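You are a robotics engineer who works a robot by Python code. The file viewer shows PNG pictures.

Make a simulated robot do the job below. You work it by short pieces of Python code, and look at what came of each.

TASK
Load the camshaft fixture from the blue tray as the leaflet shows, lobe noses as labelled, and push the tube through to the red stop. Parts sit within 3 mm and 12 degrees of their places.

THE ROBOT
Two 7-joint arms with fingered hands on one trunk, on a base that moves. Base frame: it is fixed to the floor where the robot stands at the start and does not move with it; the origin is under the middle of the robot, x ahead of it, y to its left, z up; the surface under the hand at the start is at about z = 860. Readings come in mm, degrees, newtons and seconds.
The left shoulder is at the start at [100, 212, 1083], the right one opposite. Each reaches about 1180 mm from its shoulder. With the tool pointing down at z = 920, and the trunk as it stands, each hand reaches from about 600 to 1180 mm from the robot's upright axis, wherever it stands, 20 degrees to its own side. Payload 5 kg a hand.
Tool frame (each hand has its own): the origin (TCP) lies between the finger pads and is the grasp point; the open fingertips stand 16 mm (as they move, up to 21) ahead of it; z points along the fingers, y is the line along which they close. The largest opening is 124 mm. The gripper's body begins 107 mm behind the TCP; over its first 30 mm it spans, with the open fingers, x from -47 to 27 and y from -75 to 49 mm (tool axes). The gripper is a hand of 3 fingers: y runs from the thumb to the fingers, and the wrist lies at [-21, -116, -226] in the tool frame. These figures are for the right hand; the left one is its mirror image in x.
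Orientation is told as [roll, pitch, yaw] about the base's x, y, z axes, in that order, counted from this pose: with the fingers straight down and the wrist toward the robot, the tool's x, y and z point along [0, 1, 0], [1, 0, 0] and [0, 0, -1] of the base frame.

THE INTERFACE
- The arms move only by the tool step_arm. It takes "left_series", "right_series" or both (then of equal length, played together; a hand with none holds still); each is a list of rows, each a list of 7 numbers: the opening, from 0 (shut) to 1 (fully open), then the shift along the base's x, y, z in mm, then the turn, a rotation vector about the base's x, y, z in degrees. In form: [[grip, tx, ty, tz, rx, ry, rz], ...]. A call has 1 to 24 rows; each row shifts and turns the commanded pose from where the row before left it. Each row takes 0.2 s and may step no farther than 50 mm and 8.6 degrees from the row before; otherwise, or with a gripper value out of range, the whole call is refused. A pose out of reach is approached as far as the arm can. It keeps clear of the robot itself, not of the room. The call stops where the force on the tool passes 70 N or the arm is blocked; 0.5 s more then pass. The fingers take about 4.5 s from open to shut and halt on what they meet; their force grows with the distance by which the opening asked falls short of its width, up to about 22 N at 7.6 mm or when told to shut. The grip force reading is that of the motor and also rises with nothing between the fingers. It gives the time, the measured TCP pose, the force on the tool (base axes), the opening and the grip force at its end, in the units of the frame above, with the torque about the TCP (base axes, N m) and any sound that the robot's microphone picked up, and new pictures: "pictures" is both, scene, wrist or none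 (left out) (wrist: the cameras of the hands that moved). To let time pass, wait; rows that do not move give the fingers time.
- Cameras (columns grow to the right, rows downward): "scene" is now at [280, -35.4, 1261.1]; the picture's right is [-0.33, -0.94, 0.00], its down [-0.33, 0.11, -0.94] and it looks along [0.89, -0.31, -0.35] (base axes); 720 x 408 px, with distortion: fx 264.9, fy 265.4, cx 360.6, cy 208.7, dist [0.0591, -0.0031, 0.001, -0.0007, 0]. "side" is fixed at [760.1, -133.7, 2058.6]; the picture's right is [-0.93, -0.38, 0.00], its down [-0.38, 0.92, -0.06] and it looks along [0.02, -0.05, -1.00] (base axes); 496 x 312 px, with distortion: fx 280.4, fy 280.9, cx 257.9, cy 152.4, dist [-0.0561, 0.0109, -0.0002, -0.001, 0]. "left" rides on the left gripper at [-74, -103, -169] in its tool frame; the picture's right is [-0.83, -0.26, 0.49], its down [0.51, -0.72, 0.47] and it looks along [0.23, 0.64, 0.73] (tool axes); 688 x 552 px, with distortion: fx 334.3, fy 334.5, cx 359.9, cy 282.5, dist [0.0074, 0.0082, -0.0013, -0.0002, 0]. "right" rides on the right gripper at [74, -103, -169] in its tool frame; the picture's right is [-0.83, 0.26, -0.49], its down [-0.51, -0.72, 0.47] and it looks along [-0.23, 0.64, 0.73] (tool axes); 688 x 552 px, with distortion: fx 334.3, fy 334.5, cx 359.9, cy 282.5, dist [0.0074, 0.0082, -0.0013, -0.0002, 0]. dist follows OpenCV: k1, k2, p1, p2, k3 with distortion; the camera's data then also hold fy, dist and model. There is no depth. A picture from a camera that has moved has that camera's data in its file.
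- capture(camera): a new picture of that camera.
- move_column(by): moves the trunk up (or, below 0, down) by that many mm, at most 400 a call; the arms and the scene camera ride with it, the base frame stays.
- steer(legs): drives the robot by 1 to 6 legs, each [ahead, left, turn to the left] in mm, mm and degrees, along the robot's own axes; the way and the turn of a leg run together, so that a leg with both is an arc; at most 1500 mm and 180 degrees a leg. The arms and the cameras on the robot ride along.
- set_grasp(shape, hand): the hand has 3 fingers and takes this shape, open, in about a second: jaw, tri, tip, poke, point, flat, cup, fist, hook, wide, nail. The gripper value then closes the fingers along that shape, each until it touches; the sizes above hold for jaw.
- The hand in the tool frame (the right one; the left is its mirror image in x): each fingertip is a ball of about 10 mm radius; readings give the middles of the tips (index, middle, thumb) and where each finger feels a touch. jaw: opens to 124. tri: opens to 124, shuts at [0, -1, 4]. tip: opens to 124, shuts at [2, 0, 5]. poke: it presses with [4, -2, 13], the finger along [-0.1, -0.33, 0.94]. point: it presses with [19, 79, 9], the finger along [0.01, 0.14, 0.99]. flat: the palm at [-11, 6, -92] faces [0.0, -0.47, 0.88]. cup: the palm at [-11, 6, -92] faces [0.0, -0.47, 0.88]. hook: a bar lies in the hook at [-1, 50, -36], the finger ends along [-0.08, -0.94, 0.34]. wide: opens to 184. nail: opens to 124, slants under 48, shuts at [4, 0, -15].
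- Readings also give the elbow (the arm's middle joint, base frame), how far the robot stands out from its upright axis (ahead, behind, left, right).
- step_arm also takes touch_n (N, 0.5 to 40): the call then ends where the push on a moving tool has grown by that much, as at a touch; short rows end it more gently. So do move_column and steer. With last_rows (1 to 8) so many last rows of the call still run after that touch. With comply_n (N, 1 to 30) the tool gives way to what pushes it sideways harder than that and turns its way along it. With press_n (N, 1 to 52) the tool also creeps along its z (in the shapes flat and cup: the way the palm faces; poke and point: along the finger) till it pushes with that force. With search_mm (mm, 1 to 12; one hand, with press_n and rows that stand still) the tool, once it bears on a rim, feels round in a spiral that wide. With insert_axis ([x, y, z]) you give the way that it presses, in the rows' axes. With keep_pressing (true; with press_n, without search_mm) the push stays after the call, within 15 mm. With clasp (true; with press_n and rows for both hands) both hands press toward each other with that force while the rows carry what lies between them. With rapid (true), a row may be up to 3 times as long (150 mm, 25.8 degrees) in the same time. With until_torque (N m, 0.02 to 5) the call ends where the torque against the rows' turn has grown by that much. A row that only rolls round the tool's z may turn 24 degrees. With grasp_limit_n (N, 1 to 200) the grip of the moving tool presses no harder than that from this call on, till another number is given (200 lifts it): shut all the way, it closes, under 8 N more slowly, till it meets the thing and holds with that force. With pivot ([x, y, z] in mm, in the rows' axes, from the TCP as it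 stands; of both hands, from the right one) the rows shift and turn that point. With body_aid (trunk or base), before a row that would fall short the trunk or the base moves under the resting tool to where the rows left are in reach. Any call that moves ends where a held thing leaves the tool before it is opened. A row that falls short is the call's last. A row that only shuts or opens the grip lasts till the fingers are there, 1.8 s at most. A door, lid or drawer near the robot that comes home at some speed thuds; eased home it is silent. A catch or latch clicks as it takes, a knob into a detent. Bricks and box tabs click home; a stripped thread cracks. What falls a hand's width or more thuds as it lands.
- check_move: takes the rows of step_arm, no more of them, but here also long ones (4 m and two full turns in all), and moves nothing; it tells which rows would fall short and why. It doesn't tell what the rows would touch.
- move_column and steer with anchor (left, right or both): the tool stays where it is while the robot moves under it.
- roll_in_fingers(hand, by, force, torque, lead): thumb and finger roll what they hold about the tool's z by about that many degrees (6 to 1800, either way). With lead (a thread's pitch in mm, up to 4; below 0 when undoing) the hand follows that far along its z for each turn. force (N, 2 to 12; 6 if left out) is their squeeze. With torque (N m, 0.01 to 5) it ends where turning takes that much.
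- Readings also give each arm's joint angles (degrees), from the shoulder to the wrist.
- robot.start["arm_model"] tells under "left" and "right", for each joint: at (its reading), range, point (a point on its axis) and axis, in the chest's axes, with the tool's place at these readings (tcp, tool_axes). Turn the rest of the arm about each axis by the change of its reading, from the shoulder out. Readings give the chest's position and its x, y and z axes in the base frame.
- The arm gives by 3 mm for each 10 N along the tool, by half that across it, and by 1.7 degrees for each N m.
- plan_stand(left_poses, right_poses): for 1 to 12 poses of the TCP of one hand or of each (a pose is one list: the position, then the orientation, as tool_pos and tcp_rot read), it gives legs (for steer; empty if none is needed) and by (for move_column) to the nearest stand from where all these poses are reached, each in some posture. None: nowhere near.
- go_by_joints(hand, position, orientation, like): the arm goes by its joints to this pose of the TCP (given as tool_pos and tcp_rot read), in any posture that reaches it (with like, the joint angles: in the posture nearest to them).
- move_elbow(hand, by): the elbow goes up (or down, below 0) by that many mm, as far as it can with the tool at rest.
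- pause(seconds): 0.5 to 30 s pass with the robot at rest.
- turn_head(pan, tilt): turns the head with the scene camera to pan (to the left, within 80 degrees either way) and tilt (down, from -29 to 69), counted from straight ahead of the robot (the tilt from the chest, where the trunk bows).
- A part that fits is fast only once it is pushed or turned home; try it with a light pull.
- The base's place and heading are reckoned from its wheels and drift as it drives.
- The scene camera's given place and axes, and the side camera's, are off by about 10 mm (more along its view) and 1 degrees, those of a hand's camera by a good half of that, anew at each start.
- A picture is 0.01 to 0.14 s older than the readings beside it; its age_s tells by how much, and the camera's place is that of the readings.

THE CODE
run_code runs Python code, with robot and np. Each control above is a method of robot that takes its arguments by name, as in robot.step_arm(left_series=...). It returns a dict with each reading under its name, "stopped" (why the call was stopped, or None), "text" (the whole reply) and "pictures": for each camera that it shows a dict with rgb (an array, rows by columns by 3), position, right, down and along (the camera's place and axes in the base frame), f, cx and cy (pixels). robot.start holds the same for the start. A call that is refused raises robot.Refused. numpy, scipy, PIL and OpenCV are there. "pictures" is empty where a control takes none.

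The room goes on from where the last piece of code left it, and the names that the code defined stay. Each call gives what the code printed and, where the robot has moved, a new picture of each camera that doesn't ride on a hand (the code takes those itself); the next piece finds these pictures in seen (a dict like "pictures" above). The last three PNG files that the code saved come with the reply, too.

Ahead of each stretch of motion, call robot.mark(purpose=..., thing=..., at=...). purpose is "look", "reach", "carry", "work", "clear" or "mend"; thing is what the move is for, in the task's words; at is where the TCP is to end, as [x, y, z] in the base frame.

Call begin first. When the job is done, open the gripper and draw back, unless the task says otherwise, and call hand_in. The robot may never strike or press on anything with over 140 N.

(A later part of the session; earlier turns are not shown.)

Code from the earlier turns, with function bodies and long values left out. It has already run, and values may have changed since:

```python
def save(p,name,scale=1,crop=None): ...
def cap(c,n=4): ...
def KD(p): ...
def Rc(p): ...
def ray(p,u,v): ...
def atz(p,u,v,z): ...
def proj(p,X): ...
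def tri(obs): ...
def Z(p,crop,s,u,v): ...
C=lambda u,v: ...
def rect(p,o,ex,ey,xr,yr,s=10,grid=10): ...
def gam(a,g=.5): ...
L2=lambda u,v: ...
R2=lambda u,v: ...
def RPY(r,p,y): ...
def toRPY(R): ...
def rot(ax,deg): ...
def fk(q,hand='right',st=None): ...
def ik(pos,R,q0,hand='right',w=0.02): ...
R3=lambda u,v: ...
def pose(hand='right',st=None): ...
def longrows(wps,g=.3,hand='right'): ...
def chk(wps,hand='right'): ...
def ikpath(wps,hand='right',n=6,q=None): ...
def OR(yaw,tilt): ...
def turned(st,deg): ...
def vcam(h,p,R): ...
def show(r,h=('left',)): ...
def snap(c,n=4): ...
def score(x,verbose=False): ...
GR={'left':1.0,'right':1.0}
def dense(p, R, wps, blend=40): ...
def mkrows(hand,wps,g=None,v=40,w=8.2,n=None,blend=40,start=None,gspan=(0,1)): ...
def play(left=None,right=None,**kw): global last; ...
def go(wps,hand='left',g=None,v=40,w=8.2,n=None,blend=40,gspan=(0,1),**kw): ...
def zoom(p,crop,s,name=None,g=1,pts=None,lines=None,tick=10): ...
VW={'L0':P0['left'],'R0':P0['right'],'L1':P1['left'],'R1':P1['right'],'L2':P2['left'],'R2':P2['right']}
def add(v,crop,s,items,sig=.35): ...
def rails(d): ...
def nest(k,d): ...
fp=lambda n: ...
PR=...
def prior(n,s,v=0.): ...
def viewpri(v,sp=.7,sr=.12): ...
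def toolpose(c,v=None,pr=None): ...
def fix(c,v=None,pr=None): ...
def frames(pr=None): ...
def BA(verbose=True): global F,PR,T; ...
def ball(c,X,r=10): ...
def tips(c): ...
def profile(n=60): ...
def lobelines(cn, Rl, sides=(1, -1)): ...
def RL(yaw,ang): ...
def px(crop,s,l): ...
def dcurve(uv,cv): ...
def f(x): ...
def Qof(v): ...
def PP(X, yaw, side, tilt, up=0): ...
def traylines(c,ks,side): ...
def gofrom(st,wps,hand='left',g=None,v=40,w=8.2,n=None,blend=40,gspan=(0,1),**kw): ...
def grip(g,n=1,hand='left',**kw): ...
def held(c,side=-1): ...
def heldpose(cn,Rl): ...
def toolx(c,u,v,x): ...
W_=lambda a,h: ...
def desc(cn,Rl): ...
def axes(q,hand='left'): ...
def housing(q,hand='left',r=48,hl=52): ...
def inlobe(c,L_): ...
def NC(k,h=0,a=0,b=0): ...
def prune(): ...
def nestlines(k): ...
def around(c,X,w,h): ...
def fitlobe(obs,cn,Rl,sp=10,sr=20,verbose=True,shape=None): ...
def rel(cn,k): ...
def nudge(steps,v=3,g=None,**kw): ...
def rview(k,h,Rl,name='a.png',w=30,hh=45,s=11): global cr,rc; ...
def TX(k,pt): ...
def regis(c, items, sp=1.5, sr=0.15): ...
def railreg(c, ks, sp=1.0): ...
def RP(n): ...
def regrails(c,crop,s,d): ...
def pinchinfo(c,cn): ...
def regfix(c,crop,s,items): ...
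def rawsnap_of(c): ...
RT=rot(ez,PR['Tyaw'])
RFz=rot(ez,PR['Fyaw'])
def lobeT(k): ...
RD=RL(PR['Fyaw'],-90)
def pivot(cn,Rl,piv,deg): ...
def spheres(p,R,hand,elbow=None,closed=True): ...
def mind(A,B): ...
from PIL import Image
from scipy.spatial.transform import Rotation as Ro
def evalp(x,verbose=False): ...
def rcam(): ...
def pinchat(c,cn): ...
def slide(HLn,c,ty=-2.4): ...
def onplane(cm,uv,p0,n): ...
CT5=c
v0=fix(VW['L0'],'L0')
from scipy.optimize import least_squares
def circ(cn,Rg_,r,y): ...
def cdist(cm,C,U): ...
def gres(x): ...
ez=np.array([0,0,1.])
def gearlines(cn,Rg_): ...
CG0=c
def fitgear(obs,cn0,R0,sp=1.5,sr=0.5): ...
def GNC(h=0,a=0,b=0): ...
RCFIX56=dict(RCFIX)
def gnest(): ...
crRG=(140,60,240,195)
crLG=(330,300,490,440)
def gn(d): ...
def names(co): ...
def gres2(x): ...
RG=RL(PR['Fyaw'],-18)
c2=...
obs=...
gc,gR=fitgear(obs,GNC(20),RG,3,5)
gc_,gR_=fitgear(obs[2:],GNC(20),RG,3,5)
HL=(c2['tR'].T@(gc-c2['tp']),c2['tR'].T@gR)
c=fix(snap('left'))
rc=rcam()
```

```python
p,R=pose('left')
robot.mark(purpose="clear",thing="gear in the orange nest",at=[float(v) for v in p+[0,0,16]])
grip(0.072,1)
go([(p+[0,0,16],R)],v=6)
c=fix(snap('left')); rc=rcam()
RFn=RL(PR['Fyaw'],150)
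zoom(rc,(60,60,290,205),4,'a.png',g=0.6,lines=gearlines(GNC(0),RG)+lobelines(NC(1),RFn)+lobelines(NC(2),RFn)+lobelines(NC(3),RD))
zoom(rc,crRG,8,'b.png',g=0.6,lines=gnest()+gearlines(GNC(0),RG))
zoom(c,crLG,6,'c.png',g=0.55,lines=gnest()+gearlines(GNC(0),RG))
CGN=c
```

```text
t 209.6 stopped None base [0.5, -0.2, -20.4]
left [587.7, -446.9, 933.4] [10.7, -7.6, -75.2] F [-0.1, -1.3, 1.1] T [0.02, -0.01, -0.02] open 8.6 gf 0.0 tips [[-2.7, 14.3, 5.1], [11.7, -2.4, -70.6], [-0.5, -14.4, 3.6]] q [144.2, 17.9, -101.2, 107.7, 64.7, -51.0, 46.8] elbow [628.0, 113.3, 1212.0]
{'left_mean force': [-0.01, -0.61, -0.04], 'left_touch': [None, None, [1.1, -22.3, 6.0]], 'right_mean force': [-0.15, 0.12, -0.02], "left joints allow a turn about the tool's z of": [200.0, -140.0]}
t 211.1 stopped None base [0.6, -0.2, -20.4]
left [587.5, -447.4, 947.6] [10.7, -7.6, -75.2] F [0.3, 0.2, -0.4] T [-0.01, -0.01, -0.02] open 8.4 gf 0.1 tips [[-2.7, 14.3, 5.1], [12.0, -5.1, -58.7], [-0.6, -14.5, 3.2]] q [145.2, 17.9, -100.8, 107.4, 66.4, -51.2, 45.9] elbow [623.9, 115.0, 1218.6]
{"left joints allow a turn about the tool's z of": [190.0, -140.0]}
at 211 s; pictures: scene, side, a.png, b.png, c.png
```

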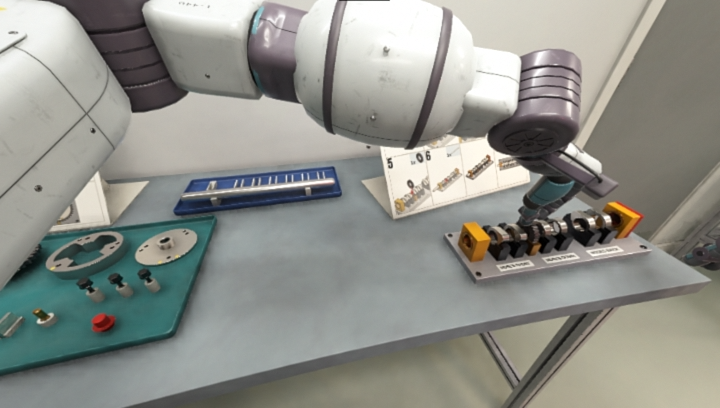

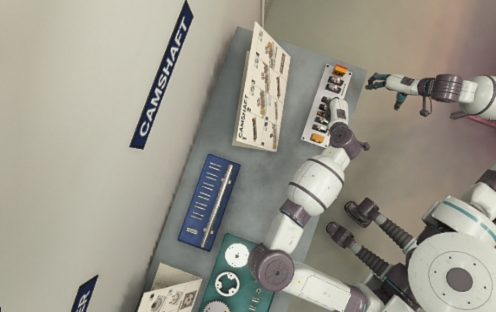

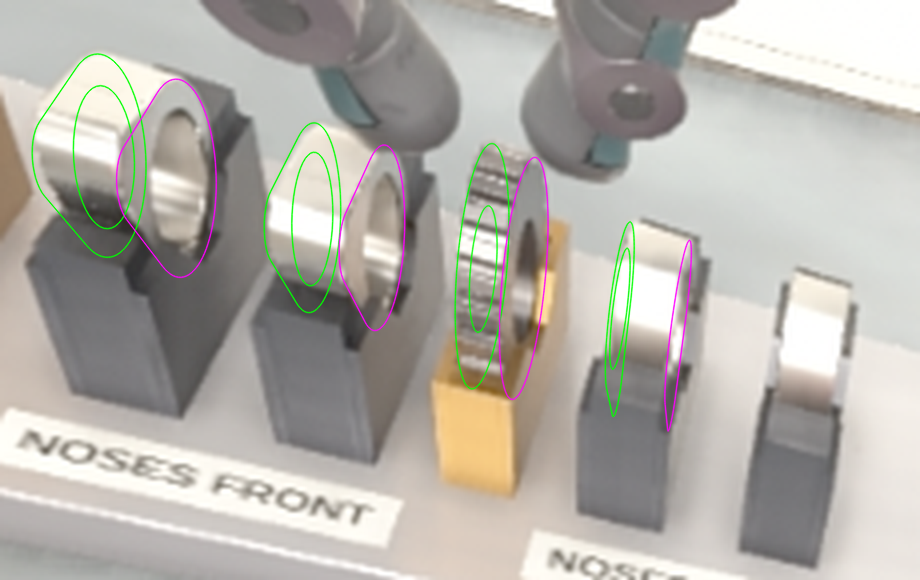

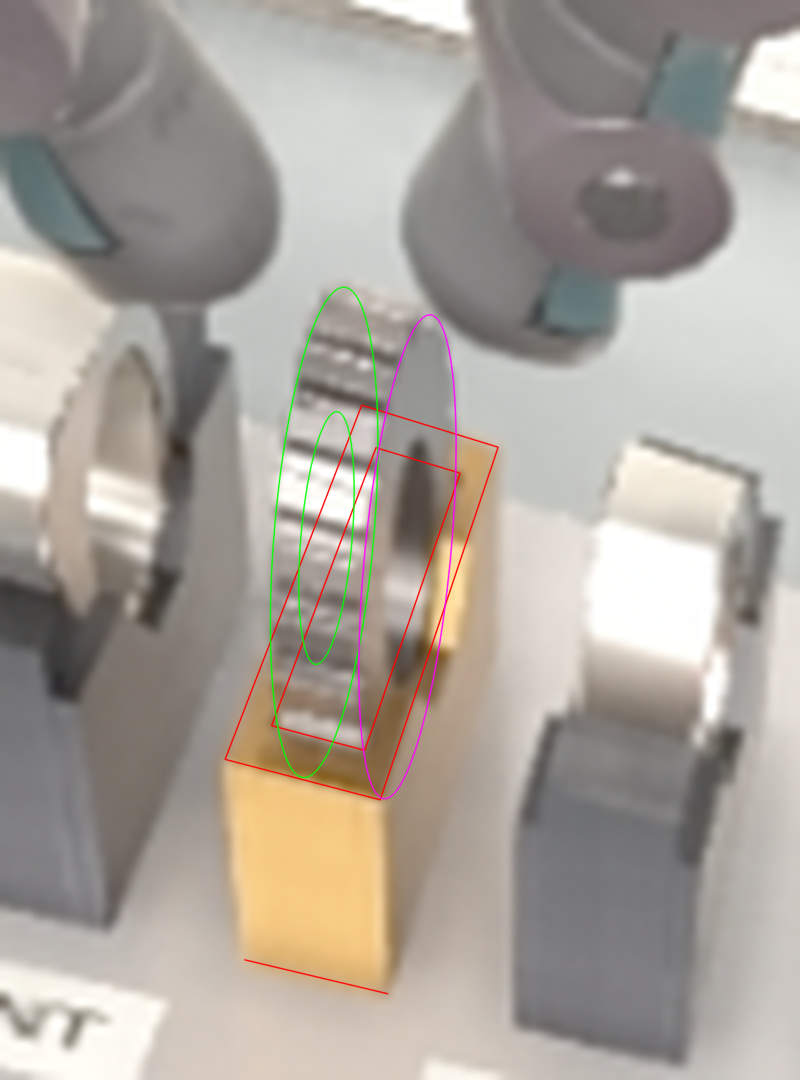

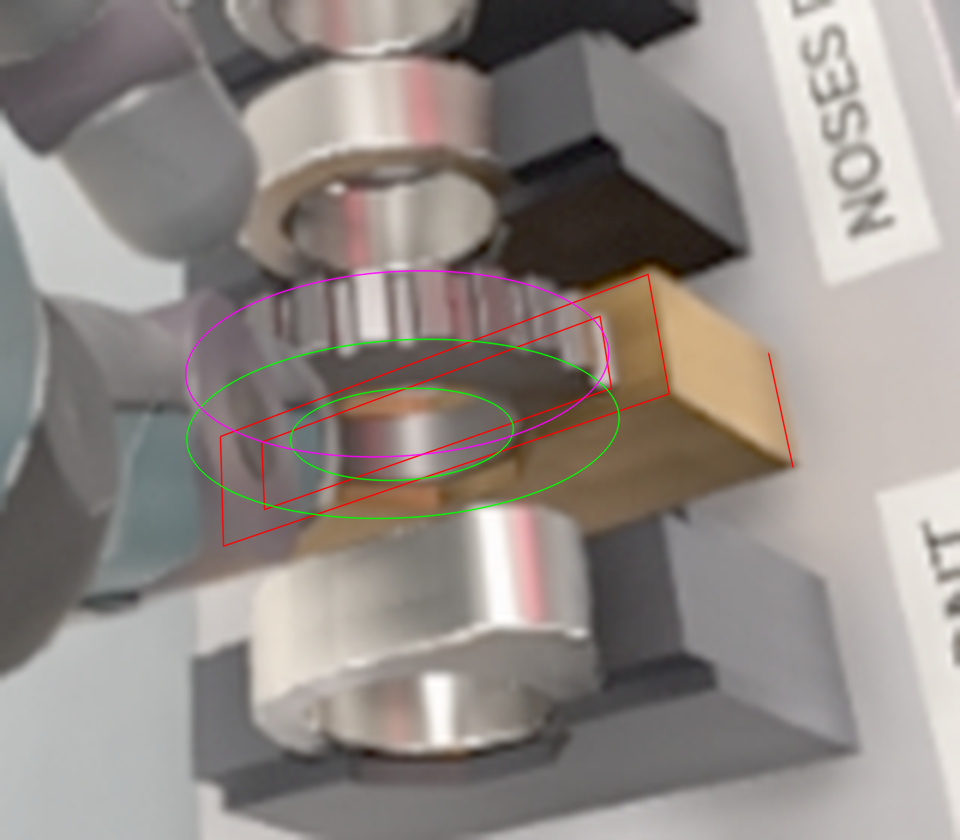

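```python
zoom(CG0,(400,220,560,400),5,'a.png',g=0.8)
zoom(CT5,(445,255,600,440),5,'b.png',g=0.8)
zoom(v0,(400,170,688,380),3,'c.png',g=0.8)
```

```text
at 211 s; pictures: a.png, b.png, c.png
```

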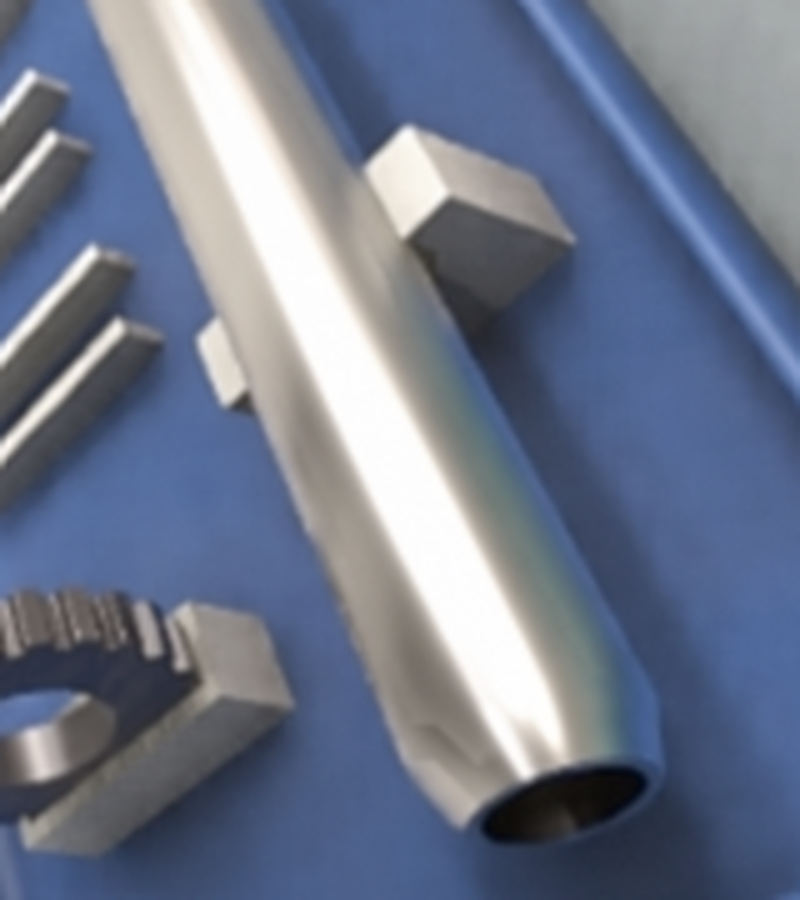

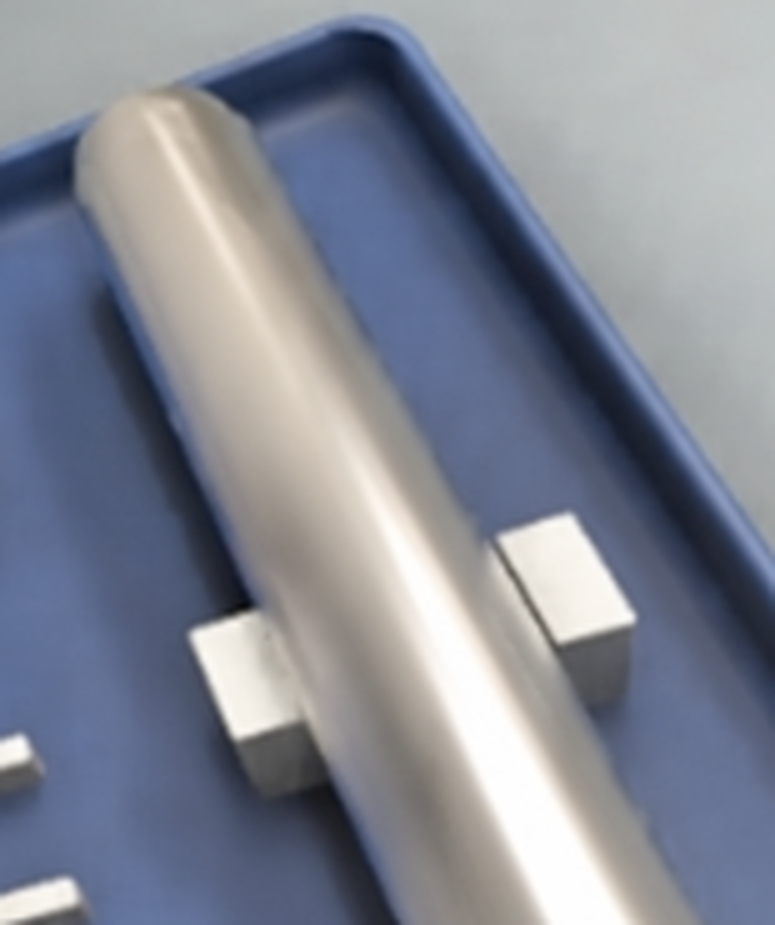

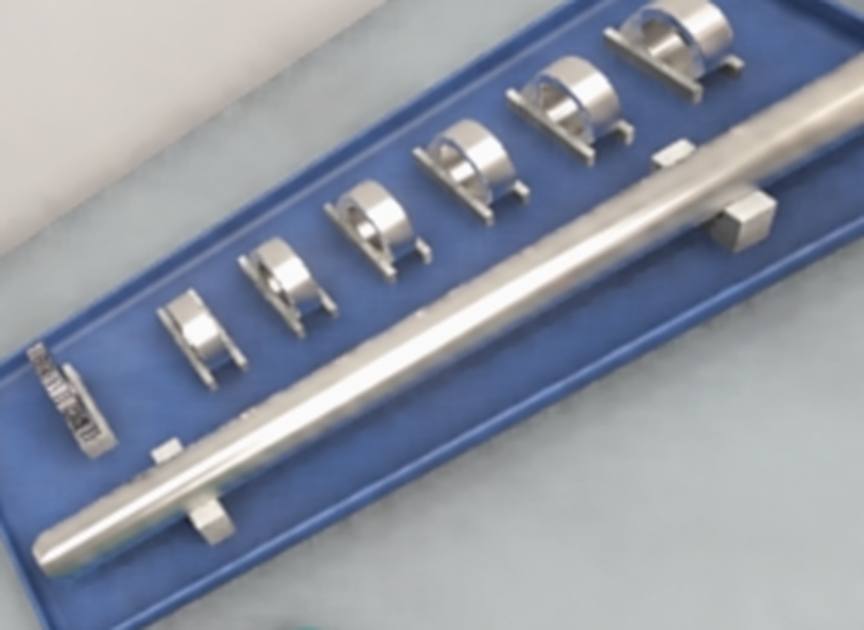

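```python
def rdir(cm,uv):
    dd=np.array(ray(cm,*uv)).reshape(-1,3)[-1]; return dd/np.linalg.norm(dd)
def sil(cm,U,p0,ax,r):
    o=[]
    for uv in U:
        dd=rdir(cm,uv); n=np.cross(dd,ax); n/=np.linalg.norm(n); w=p0-cm['position']
        dist=abs(w@n); depth=np.linalg.lstsq(np.c_[dd,-ax],w,rcond=None)[0][0]
        o.append((dist-r)/depth*cm['f'])
    return o
cA=(400,220,560,400); cB=(445,255,600,440); cC=(400,170,688,380)
tsil=[(CG0,px(cA,5,[(88,0),(150,150),(215,305),(275,460),(340,605),(392,735),(282,0),(360,155),(470,345),(560,520),(645,680)])),
(CT5,px(cB,5,[(85,235),(165,420),(245,605),(330,780),(395,920),(270,170),(370,355),(470,515),(600,745),(695,915)])),
(v0,px(cC,3,[(60,522),(240,418),(420,312),(620,195),(850,60),(100,560),(300,450),(500,335),(700,225),(850,138)]))]
tend=[(CG0,1,'e',px(cA,5,[(468,825),(495,790),(560,762),(620,755),(660,770),(645,805),(590,838),(520,852)])),
(CG0,1,'i',px(cA,5,[(482,828),(510,793),(565,770),(620,765),(648,778),(630,806),(580,833),(520,845)])),
(CG0,1,'s',px(cA,5,[(398,752),(658,708)])),
(CT5,-1,'e',px(cB,5,[(80,140),(110,103),(160,86),(205,92)])),
(CT5,-1,'s',px(cB,5,[(76,200),(250,125)]))]
def taxis(x):
    ya,pi_=np.radians(x[2:4]); return np.array([x[0],72,x[1]]),np.array([-np.sin(ya)*np.cos(pi_),np.cos(ya)*np.cos(pi_),np.sin(pi_)])
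def tres(x):
    p0,ax=taxis(x); o=[]
    for cm,U in tsil: o+=sil(cm,U,p0,ax,x[4])
    for cm,e_,kd,U in tend:
        s=x[5] if e_>0 else x[6]
        if kd=='s': s-=e_*x[9]
        o+=cdist(cm,circ(p0+ax*s,RT,{'e':x[7],'i':x[8],'s':x[4]}[kd],0),U)
    return o+[(x[2]-2.5)/0.3,x[3]/0.2]
rt=least_squares(tres,[860,890,2.5,0,12,176,-176,9.5,8,10],loss='soft_l1',f_scale=0.5)
print(rt.x,np.std(rt.fun)); TB0,TAX=taxis(rt.x); print(TB0+TAX*rt.x[5],TB0+TAX*rt.x[6],RT.T@(TB0-T(0,0,0)))
for cm,cr0,s0,uv in ((CG0,cA,5,(578,240)),(CT5,cB,5,(628,695)),(CT5,cB,5,(262,797))):
    print('cradle foot',RT.T@(onplane(cm,px(cr0,s0,[uv])[0],ez*862.7,ez)-TB0))
```

```text
[ 865.44  884.45    2.43   -0.03   11.97  179.68 -181.11    9.43    7.86
    7.47] 0.6359233324652416
[857.82 251.52 884.34] [ 873.11 -108.95  884.56] [-66.01 -69.26  12.99]
cradle foot [-20.76 115.57 -21.75]
cradle foot [ -20.84 -104.63  -21.75]
cradle foot [  18.7  -105.01  -21.75]
at 211 s; pictures: none, as the robot has not moved
```

```python
vr1=fix(VW['R1'],'R1'); vr2=fix(VW['R2'],'R2'); vr0=fix(VW['R0'],'R0'); v15=fix(VW['L15'],'L15')
Image.fromarray(vr1['rgb']).resize((1376,1104),Image.BICUBIC).save('a.png')
Image.fromarray(vr0['rgb']).resize((1376,1104),Image.BICUBIC).save('b.png')
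Image.fromarray(CGN['rgb']).save('c.png')
```

```text
at 211 s; pictures: a.png, b.png, c.png
```

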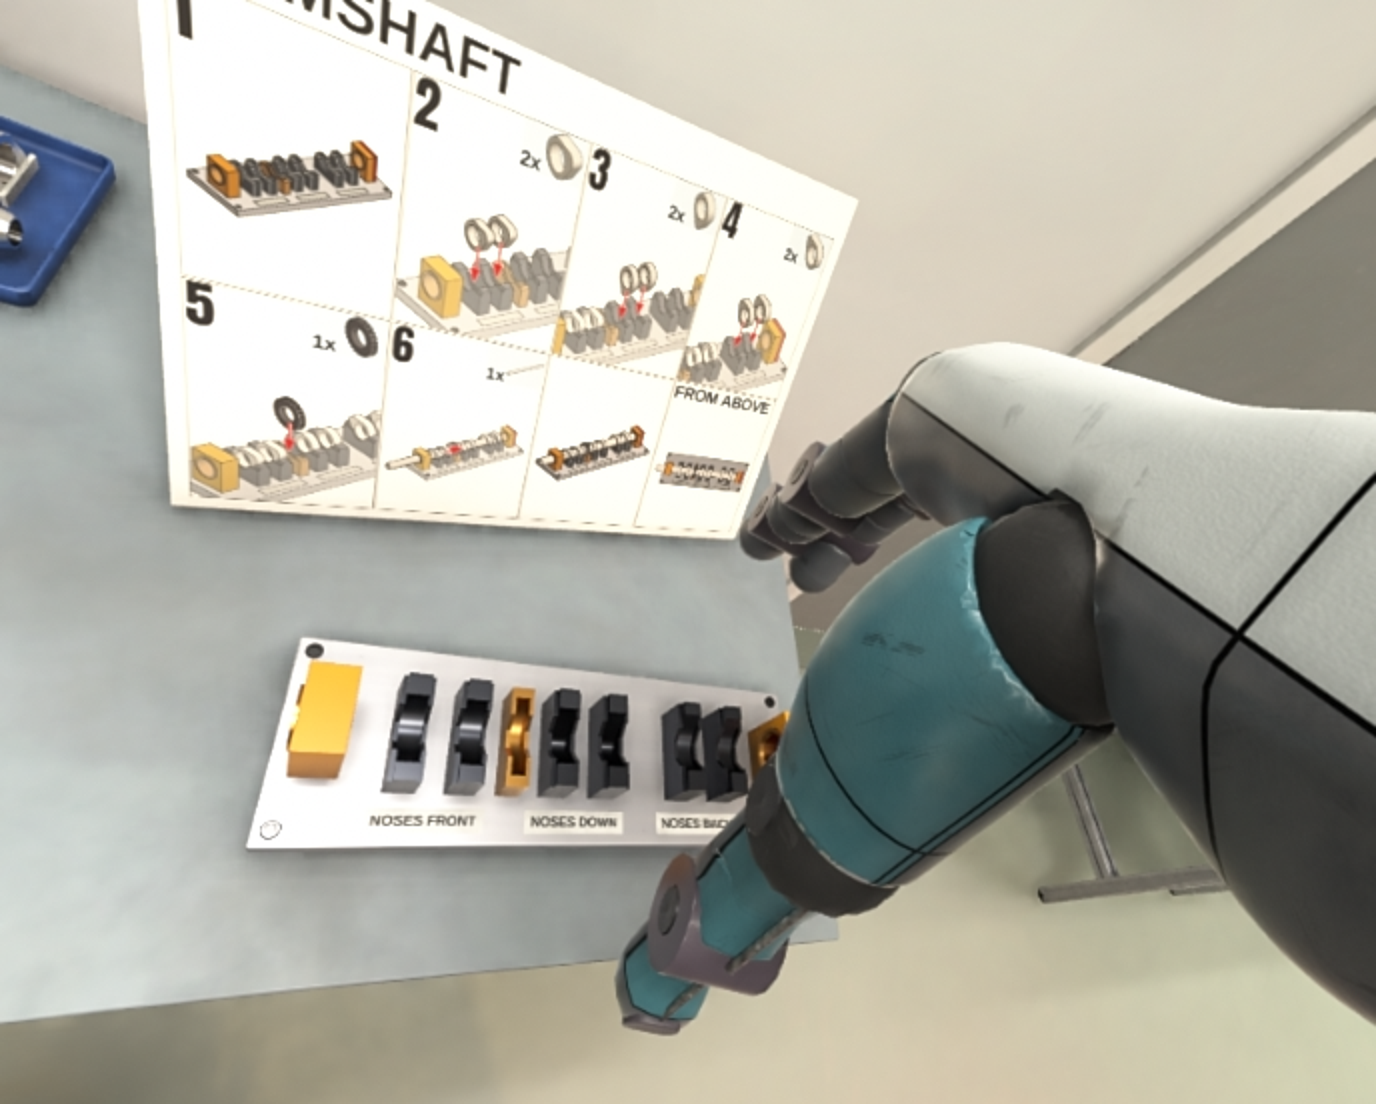

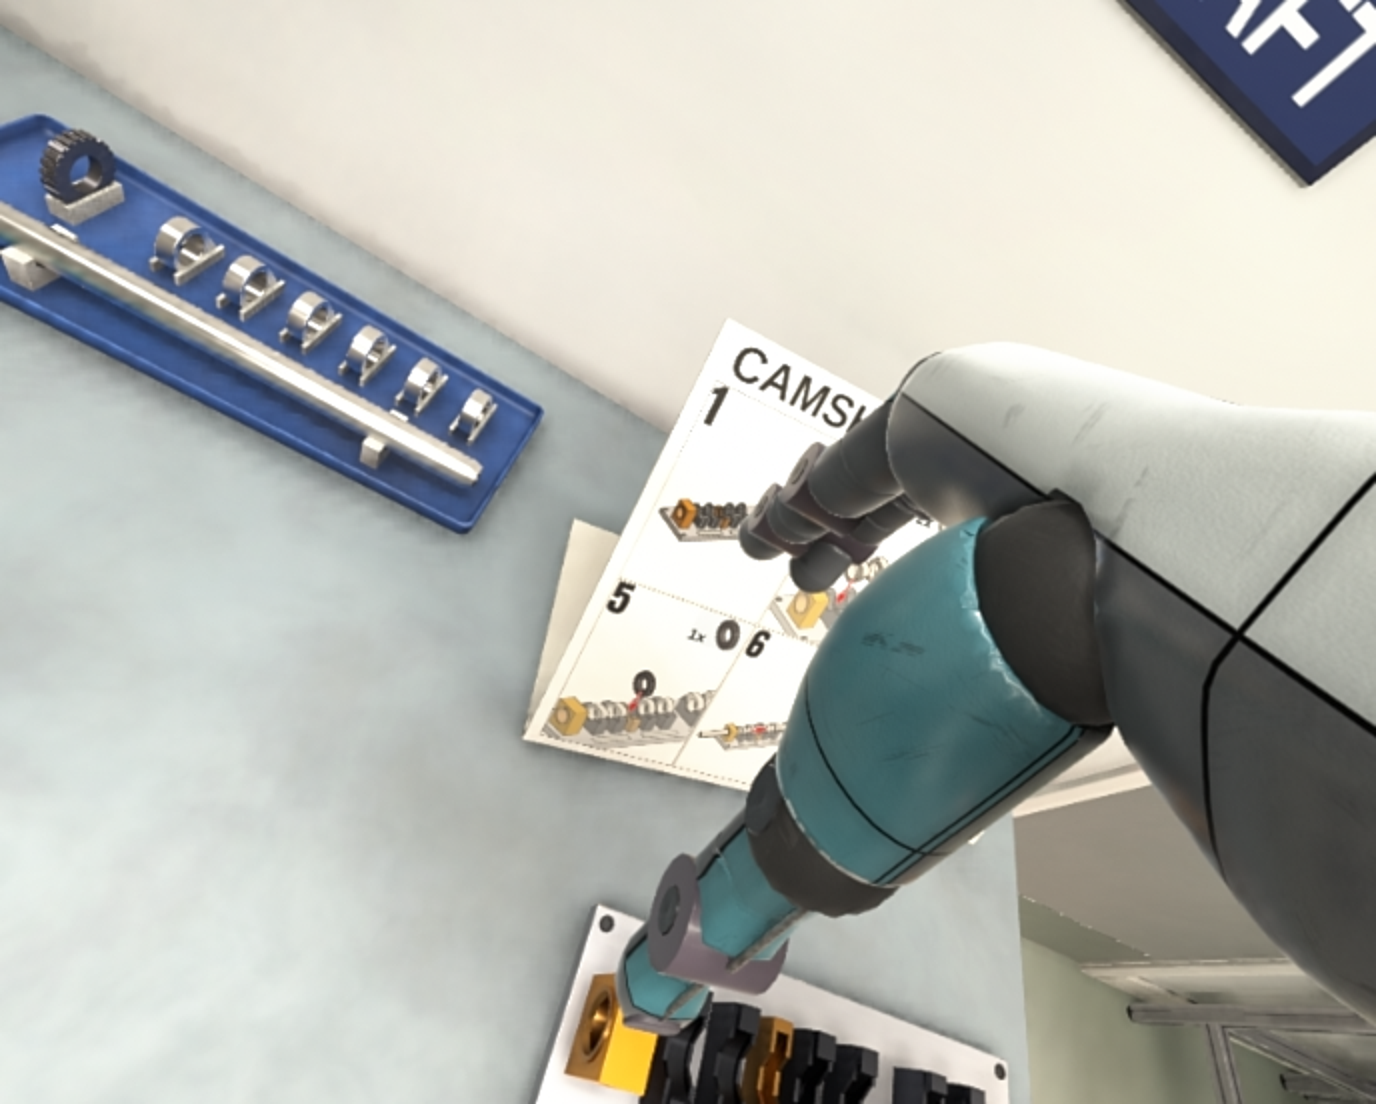

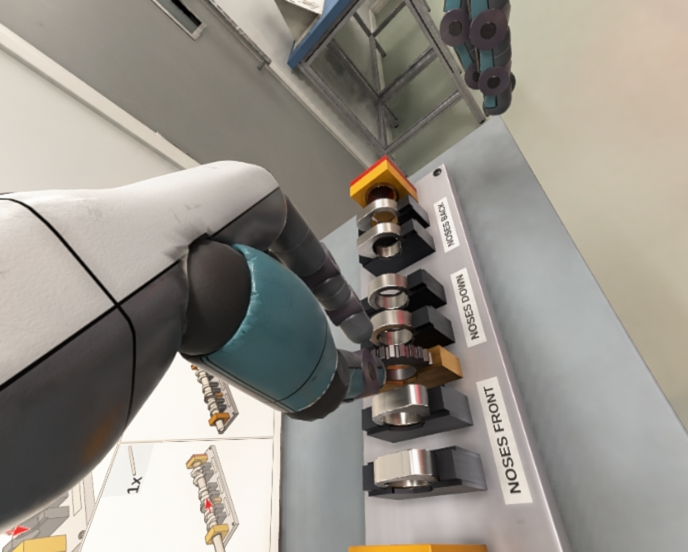

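```python
TC=TB0+TAX*(rt.x[5]+rt.x[6])/2; TL=360.5
print(TC,np.round(robot.start['arm_model']['left']['range']))
def TPose(X,yaw,tilt=0,off=(0,0,3.5)):
    R=Ro.from_euler('z',yaw,degrees=True).as_matrix()@Ro.from_euler('y',tilt,degrees=True).as_matrix()@RPY(0,0,0)
    return (X-R@np.array(off,float),R)
def AX(b,h=0,a=0): return F(a,b,PR['Ha']+h)
p,R=pose('left')
for tl in (0,15):
    W=[(p+[0,30,45],R),(np.array([640,-170,1000.]),RPY(5,0,-55)),TPose(TC+[-20,-15,70],2.43,tl),TPose(TC,2.43,tl),TPose(TC+[0,0,50],2.43,tl),TPose(np.array([640,-10,935.]),2.43,tl),TPose(AX(245),2.43,tl),TPose(AX(80),2.43,tl),TPose(AX(290),2.43,tl),TPose(AX(112),2.43,tl)]
    print(tl); ikpath(W,'left')
    print(robot.check_move(left_series=longrows(W,0.3,'left'))['text'][:600])
for uv in ((772,165),(812,388)):
    print(RFz.T@(onplane({**rc,**RCFIX56},px((295,135,425,235),7,[uv])[0],F(0,0,PR['Hg']),ez)-F(0,0,0)))
for uv in ((680,133),(713,362)):
    print(RFz.T@(onplane({**rc,**RCFIX56},px((295,135,425,235),7,[uv])[0],F(0,0,PR['Hg']),ez)-F(0,0,0)))
```

```text
[865.47  71.28 884.45] [[ -66.  170.]
 [ -23.  147.]
 [-147.  147.]
 [   2.  144.]
 [-164.  164.]
 [-115.  115.]
 [-172.  172.]]
0
[ 588. -417.  993.] [ 11.  -8. -75.] q [149.  22. -99. 110.  71. -52.  43.] err 0.0 elbow [ 619.  149. 1244.]
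[ 640. -170. 1000.] [  5.   0. -55.] q [ 154.   48. -102.  124.   81.  -63.   45.] err 0.0 elbow [ 575.  369. 1232.]
[845.  56. 958.] [0. 0. 2.] q [ 153.   63. -109.  112.   67.  -78.   74.] err 0.0 elbow [ 527.  467. 1179.]
[865.  71. 888.] [0. 0. 2.] q [ 148.   64. -112.  110.   62.  -72.   75.] err 0.0 elbow [ 530.  471. 1154.]
[865.  71. 938.] [0. 0. 2.] q [ 151.   63. -110.  109.   66.  -75.   72.] err 0.0 elbow [ 526.  471. 1170.]
[640. -10. 938.] [0. 0. 2.] q [ 155.   59. -108.  138.   68.  -91.  100.] err 0.0 elbow [ 536.  448. 1199.]
[ 575. -141.  909.] [0. 0. 2.] q [ 150.   37. -105.  136.   70.  -95.  120.] err 0.0 elbow [ 609.  281. 1230.]
[ 582. -306.  909.] [0. 0. 2.] q [ 147.   17. -103.  117.   73.  -95.  121.] err 0.0 elbow [ 620.  114. 1233.]
[573. -96. 909.] [0. 0. 2.] q [ 151.   44. -106.  140.   69.  -95.  118.] err 0.0 elbow [ 595.  332. 1223.]
[ 581. -274.  909.] [0. 0. 2.] q [ 147.   21. -103.  121.   72.  -95.  121.] err 0.0 elbow [ 622.  144. 1234.]
every row is in reach
left fingertips at the last pose, as now bent (base frame): [[595.0, -277.0, 904.0], [576.0, -263.0, 968.0], [566.0, -275.0, 905.0]]
15
[ 588. -417.  993.] [ 11.  -8. -75.] q [149.  22. -99. 110.  71. -52.  43.] err 0.0 elbow [ 619.  149. 1244.]
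[ 640. -170. 1000.] [  5.   0. -55.] q [ 154.   48. -102.  124.   81.  -63.   45.] err 0.0 elbow [ 575.  369. 1232.]
[846.  56. 958.] [ 0. 15.  2.] q [ 153.   59. -110.  101.   84.  -81.   64.] err 0.0 elbow [ 543.  442. 1192.]
[866.  71. 888.] [ 0. 15.  2.] q [ 149.   59. -112.  100.   81.  -75.   64.] err 0.0 elbow [ 548.  445. 1167.]
[866.  71. 938.] [ 0. 15.  2.] q [ 152.   59. -111.   98.   83.  -78.   62.] err 0.0 elbow [ 544.  444. 1183.]
[641. -10. 938.] [ 0. 15.  2.] q [ 157.   59. -109.  130.   84.  -87.   91.] err 0.0 elbow [ 534.  449. 1205.]
[ 576. -141.  909.] [ 0. 15.  2.] q [ 152.   40. -107.  129.   84.  -85.  110.] err 0.0 elbow [ 599.  307. 1237.]
[ 583. -306.  909.] [ 0. 15.  2.] q [ 149.   20. -104.  111.   87.  -85.  112.] err 0.0 elbow [ 619.  138. 1244.]
[574. -96. 909.] [ 0. 15.  2.] q [ 153.   47. -108.  133.   84.  -86.  108.] err 0.0 elbow [ 583.  356. 1228.]
[ 582. -274.  909.] [ 0. 15.  2.] q [ 149.   24. -105.  115.   86.  -85.  112.] err 0.0 elbow [ 619.  169. 1244.]
every row is in reach
left fingertips at the last pose, as now bent (base frame): [[594.0, -277.0, 900.0], [592.0, -262.0, 967.0], [567.0, -275.0, 909.0]]
[  24.39 -263.21   52.56]
[ -23.23 -262.75   52.56]
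[  24.97 -248.02   52.56]
[ -23.71 -247.38   52.56]
at 211 s; pictures: scene, side
```

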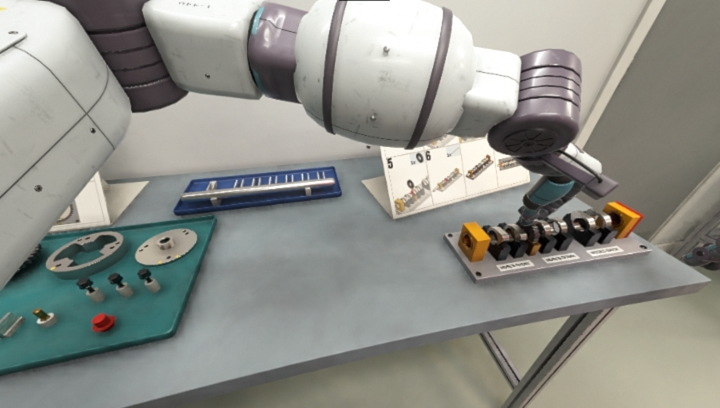

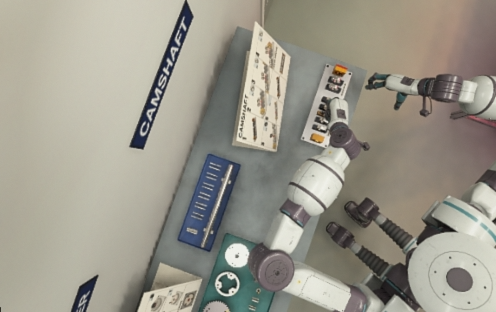

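```python
p,R=pose('left')
PG=TPose(TC,2.43); PH=TPose(TC+[0,0,32],2.43)
robot.mark(purpose="reach",thing="tube in the blue tray",at=[float(v) for v in PG[0]])
go([(p+[0,15,35],R),(np.array([596,-350,1000.]),RPY(7,-3,-65))],v=35,grasp_limit_n=200)
r=robot.set_grasp(shape='jaw',hand='left'); last=r; GR['left']=1.0
print(r['left_fingertips'],r['left_tool_pos'],r['stopped'])
rows=mkrows('left',[(np.array([645,-150,1000.]),RPY(3,0,-35)),TPose(TC+[-25,-15,85],2.43),PH],v=42,blend=35)
rows=[[0.38]+list(r_[1:]) for r_ in rows]; GR['left']=0.38
print(len(rows))
play(left=rows)
c=fix(snap('left')); c=fix(snap('left'))
def tubelines(cm,cn,ax,L=TL):
    ax=ax/np.linalg.norm(ax); w=cm['position']-cn; w=w-ax*(w@ax); dist=np.linalg.norm(w); w/=dist; n=np.cross(ax,w)
    ca=12/dist; sa=np.sqrt(1-ca*ca); ss=np.linspace(-L/2+7.5,L/2-7.5,40)[:,None]
    Rt=np.c_[w,ax,np.cross(w,ax)]
    o=[(cn+ss*ax+12*(ca*w+sg*sa*n),(0,255,0)) for sg in (1,-1)]
    for e_ in (1,-1): o.append((circ(cn,Rt,9.4,e_*L/2),(255,0,255)))
    return [(P_[((P_-cm['position'])@cm['along'])>60],k_) for P_,k_ in o if (((P_-cm['position'])@cm['along'])>60).sum()>1]
zoom(c,(180,130,688,500),2,'a.png',lines=tubelines(c,TC,TAX))
```

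```text
t 212.7 stopped None base [0.6, -0.2, -20.4]
left [595.7, -350.0, 1001.6] [6.9, -2.9, -65.1] F [0.5, 0.2, -0.1] T [0.0, 0.03, 0.0] open 8.4 gf 0.0 tips [[-2.7, 14.3, 5.1], [12.0, -5.2, -57.2], [-0.6, -14.5, 3.2]] q [151.5, 27.2, -99.2, 113.8, 77.4, -58.7, 48.3] elbow [612.2, 200.5, 1256.8]
{"left joints allow a turn about the tool's z of": [200.0, -150.0]}
[[-8.5, 65.1, 5.6], [15.9, 63.0, 4.8], [0.3, -70.3, 3.6]] [595.4, -350.4, 1001.3] None
16
t 217.6 stopped None base [0.5, -0.2, -20.4]
left [864.1, 69.6, 920.8] [0.2, 0.0, 2.4] F [0.2, 0.0, 0.0] T [-0.01, -0.01, 0.01] open 47.2 gf 0.0 tips [[-7.9, 32.7, 5.3], [16.2, 34.0, 5.4], [-0.4, -34.2, 3.6]] q [143.4, 64.2, -102.5, 109.7, 62.9, -76.9, 71.5] elbow [531.4, 472.6, 1139.5]
{"left joints allow a turn about the tool's z of": [220.0, -120.0]}
at 218 s; pictures: scene, side, a.png
```

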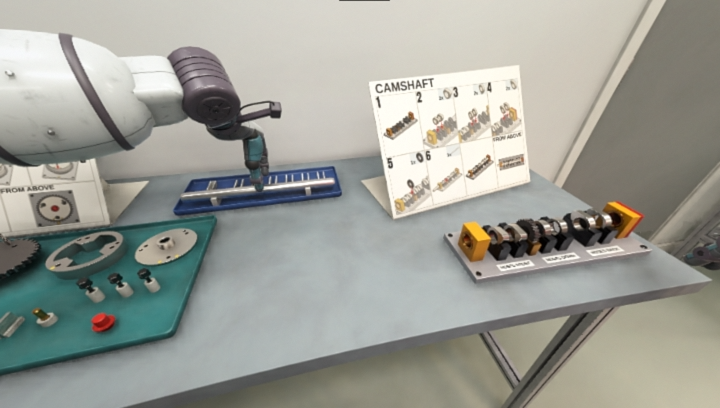

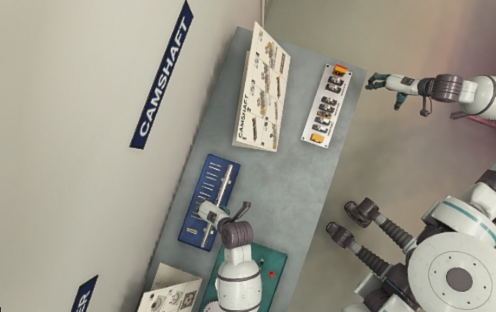

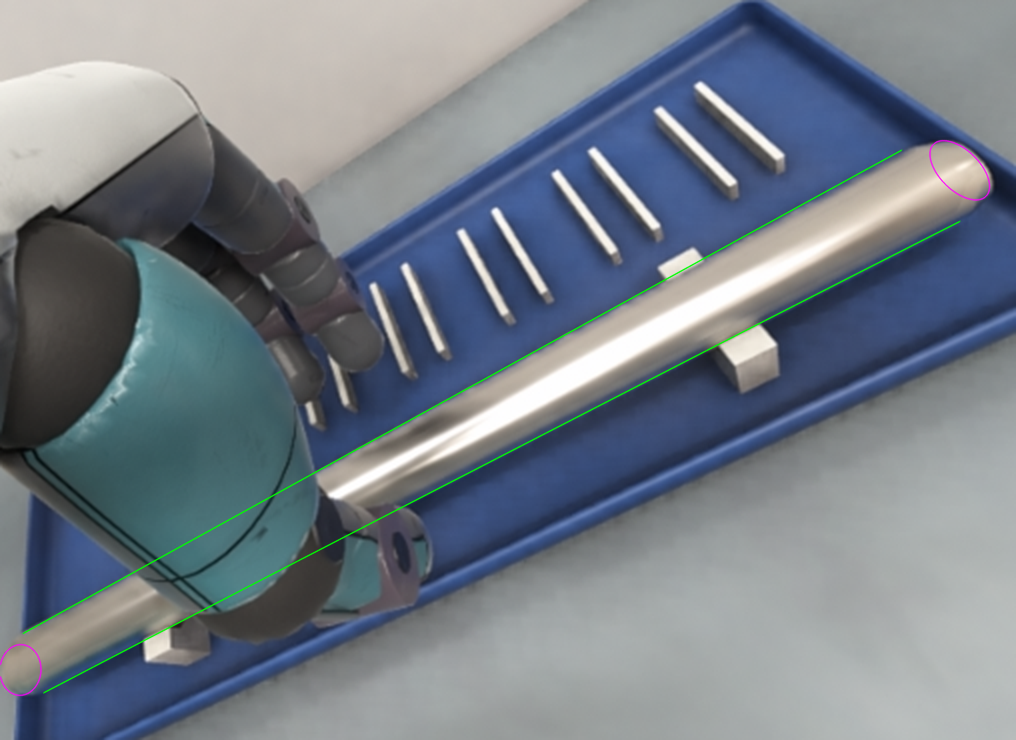

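```python
gofrom((c['tp'],c['tR']),[PG],v=6,g=0.27,touch_n=5)
if last['stopped'] is None:
    grip(0.115,1)
c=fix(snap('left'))
zoom(c,(180,130,688,500),2,'a.png',lines=tubelines(c,TC,TAX))
print(c['tR'].T@(TC-c['tp']))
```

```text
t 219.7 stopped None base [0.6, -0.1, -20.4]
left [866.2, 73.2, 887.9] [0.2, 0.0, 2.4] F [-0.4, -0.5, 0.1] T [0.01, 0.02, -0.02] open 34.6 gf 0.1 tips [[-8.4, 25.2, 5.1], [16.6, 26.8, 4.8], [0.1, -25.4, 3.1]] q [141.9, 64.4, -104.6, 110.0, 60.7, -74.4, 73.2] elbow [530.6, 472.9, 1133.9]
{"left joints allow a turn about the tool's z of": [220.0, -120.0]}
t 221.0 stopped None base [0.5, -0.2, -20.4]
left [866.2, 73.1, 887.7] [0.2, 0.0, 2.4] F [-0.6, -0.8, 0.4] T [-0.02, 0.01, -0.04] open 18.2 gf 18.0 tips [[-7.8, 16.9, 4.8], [14.9, 17.9, 4.3], [0.2, -21.5, 2.5]] q [141.9, 64.4, -104.6, 110.0, 60.6, -74.4, 73.2] elbow [530.6, 472.9, 1133.9]
{'left_mean force': [-0.3, -0.16, 0.03], 'left_touch': [[-8.4, 10.6, 3.2], [14.7, 11.2, 2.9], [0.0, -13.2, 3.0]], 'right_mean force': [-0.04, 0.04, 0.1], "left joints allow a turn about the tool's z of": [220.0, -120.0]}
[-1.99 -0.19  1.94]
at 221 s; pictures: scene, side, a.png
```

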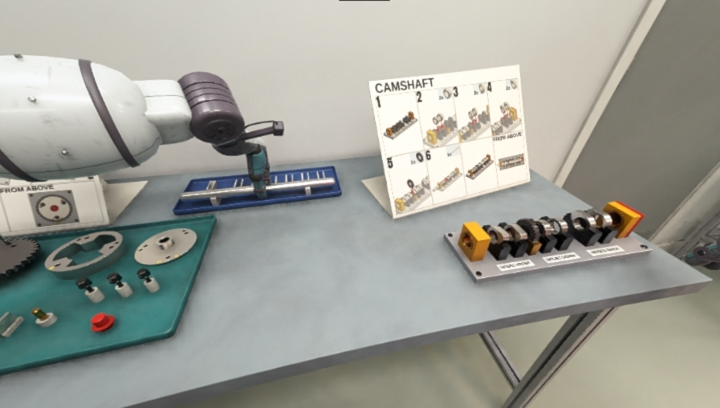

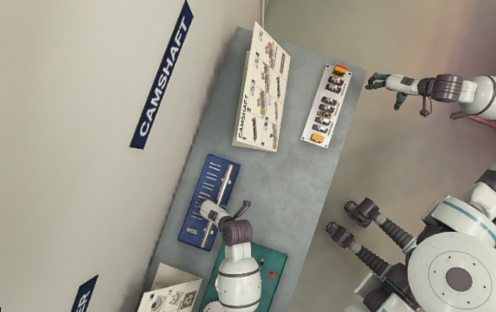

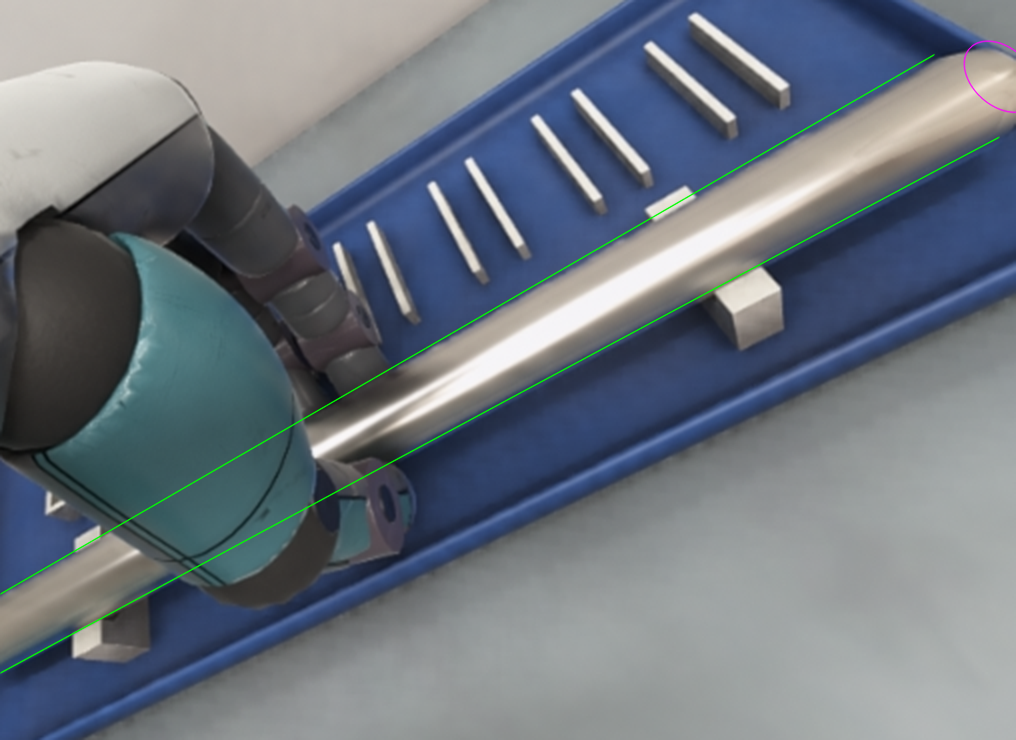

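```python
HT=(c['tR'].T@(TC-c['tp']),c['tR'].T@TAX)
p,R=pose('left')
robot.mark(purpose="carry",thing="tube to the guide block",at=[float(v) for v in AX(250,3)])
go([(p+[0,0,20],R),(p+[-4,0,38],R)],v=6,blend=8)
c=fix(snap('left'))
zoom(c,(130,130,688,500),2,'a.png',lines=tubelines(c,c['tp']+c['tR']@HT[0],c['tR']@HT[1]))
```

```text
t 223.1 stopped None base [0.6, -0.2, -20.4]
left [864.2, 73.2, 925.3] [0.2, 0.0, 2.4] F [0.7, -0.3, -6.9] T [-0.01, -0.03, 0.0] open 18.1 gf 10.4 tips [[-7.8, 18.1, 5.2], [15.9, 18.7, 4.9], [-0.3, -21.1, 4.1]] q [143.7, 64.6, -102.0, 110.0, 63.2, -77.5, 71.1] elbow [528.5, 473.5, 1138.6]
{'left_touch': [[-8.5, 9.5, 4.0], [16.5, 10.0, 4.5], [0.0, -13.6, 3.3]], "left joints allow a turn about the tool's z of": [220.0, -120.0]}
at 223 s; pictures: scene, side, a.png
```

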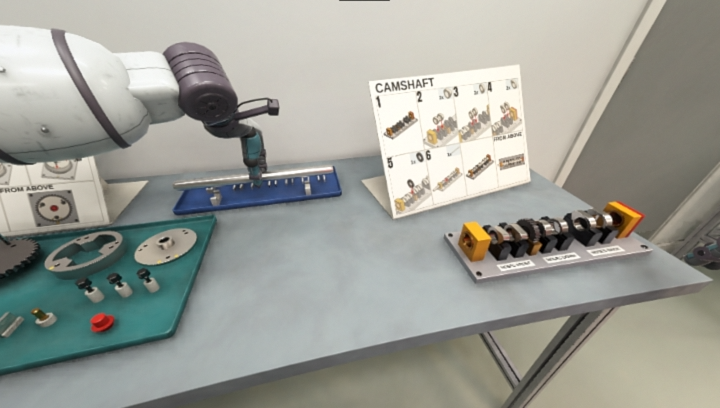

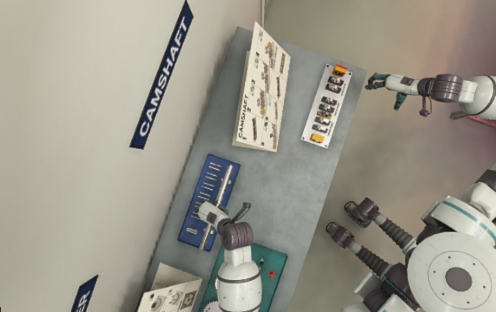

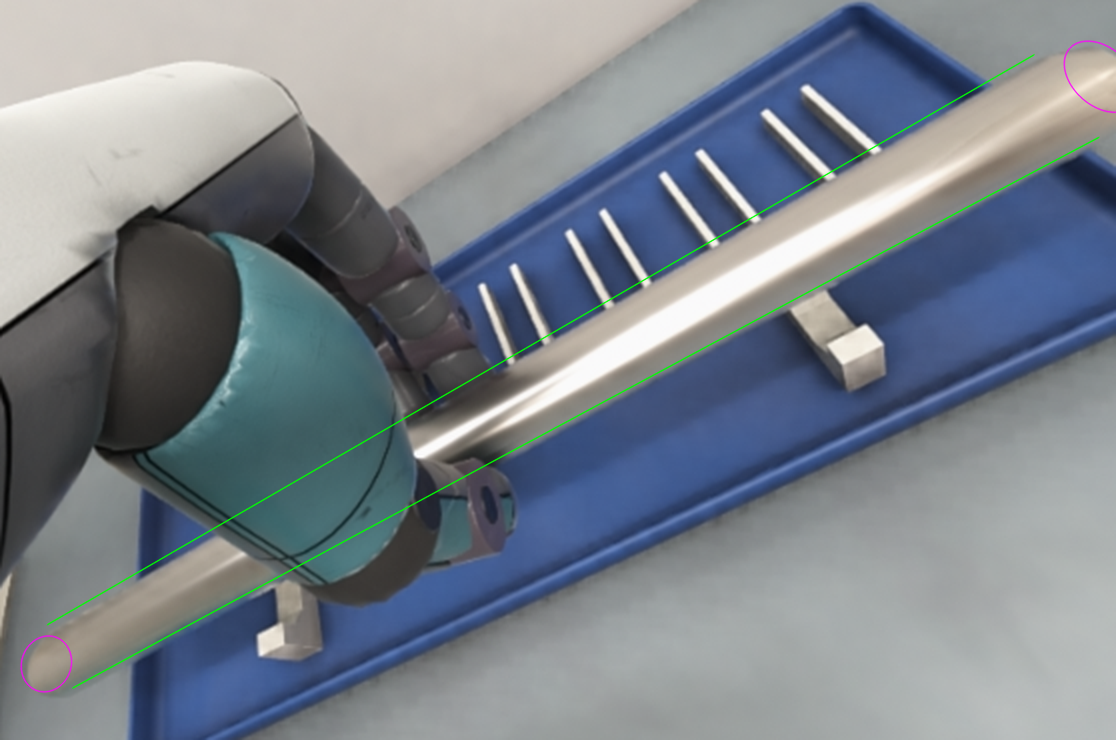

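```python
HT=(HT[0]+[0,-0.8,0.5],HT[1])
def tubepose(cn,ax):
    ax=ax/np.linalg.norm(ax); R=TPose(cn,PR['Fyaw'])[1]; a0=R@HT[1]
    R=Ro.from_rotvec(np.cross(a0,ax)).as_matrix()@R
    return (cn-R@HT[0],R)
FAX=RFz[:,1].copy()
PE=tubepose(AX(PR['g1']+12+TL/2,1.0),FAX)
p,R=pose('left')
wp=[(np.array([835,66,953.]),R),(np.array([690,25,955.]),PE[1]),(PE[0]+[8,50,28],PE[1]),(PE[0]+[0,14,3],PE[1])]
GR['left']=0.085
rows=list(mkrows('left',wp,v=28,blend=30))+[[0.085,0,-8,-2,0,0,0],[0.085,0,-4,-1,0,0,0],[0.085,0,-2,0,0,0,0]]
print(len(rows),PE[0],toRPY(PE[1])); assert len(rows)<=24
play(left=rows)
c=fix(snap('left')); c=fix(snap('left')); sc=snap('scene')
def blocklines():
    G=PR['G'];g1=PR['g1'];g2=PR['g2'];H_=PR['Hg']
    return [(np.array([F(-G,g1,0),F(-G,g1,H_),F(G,g1,H_),F(G,g1,0),F(-G,g1,0)]),(255,0,0)),(np.array([F(-G,g1,H_),F(-G,g2,H_),F(G,g2,H_),F(G,g1,H_)]),(255,0,0)),(circ(AX(g1),RFz,15.5,0),(255,0,0))]
crE=(538,100,688,280)
zoom(c,crE,5,'a.png',lines=blocklines()+tubelines(c,c['tp']+c['tR']@HT[0],c['tR']@HT[1]))
zoom(c,crE,5,'b.png')
zoom(sc,(330,200,510,320),6,'c.png')
```

```text
19 [ 576.14 -135.44  908.62] [ 0.27 -0.    2.45]
t 227.2 stopped None base [0.6, -0.2, -20.4]
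left [576.3, -135.8, 910.3] [-0.1, 0.0, 2.6] F [-0.7, 1.0, -6.3] T [-0.02, -0.04, 0.03] open 16.9 gf 18.8 tips [[-9.1, 16.5, 4.4], [16.2, 18.0, 4.9], [-0.3, -21.1, 4.1]] q [144.8, 39.4, -99.5, 136.6, 68.8, -99.2, 117.9] elbow [615.1, 291.3, 1194.5]
{'left_touch': [[-9.0, 9.6, 4.4], [14.9, 10.7, 4.5], [-0.6, -12.6, 2.5]], "left joints allow a turn about the tool's z of": [280.0, -70.0]}
at 227 s; pictures: scene, side, a.png, b.png, c.png
```

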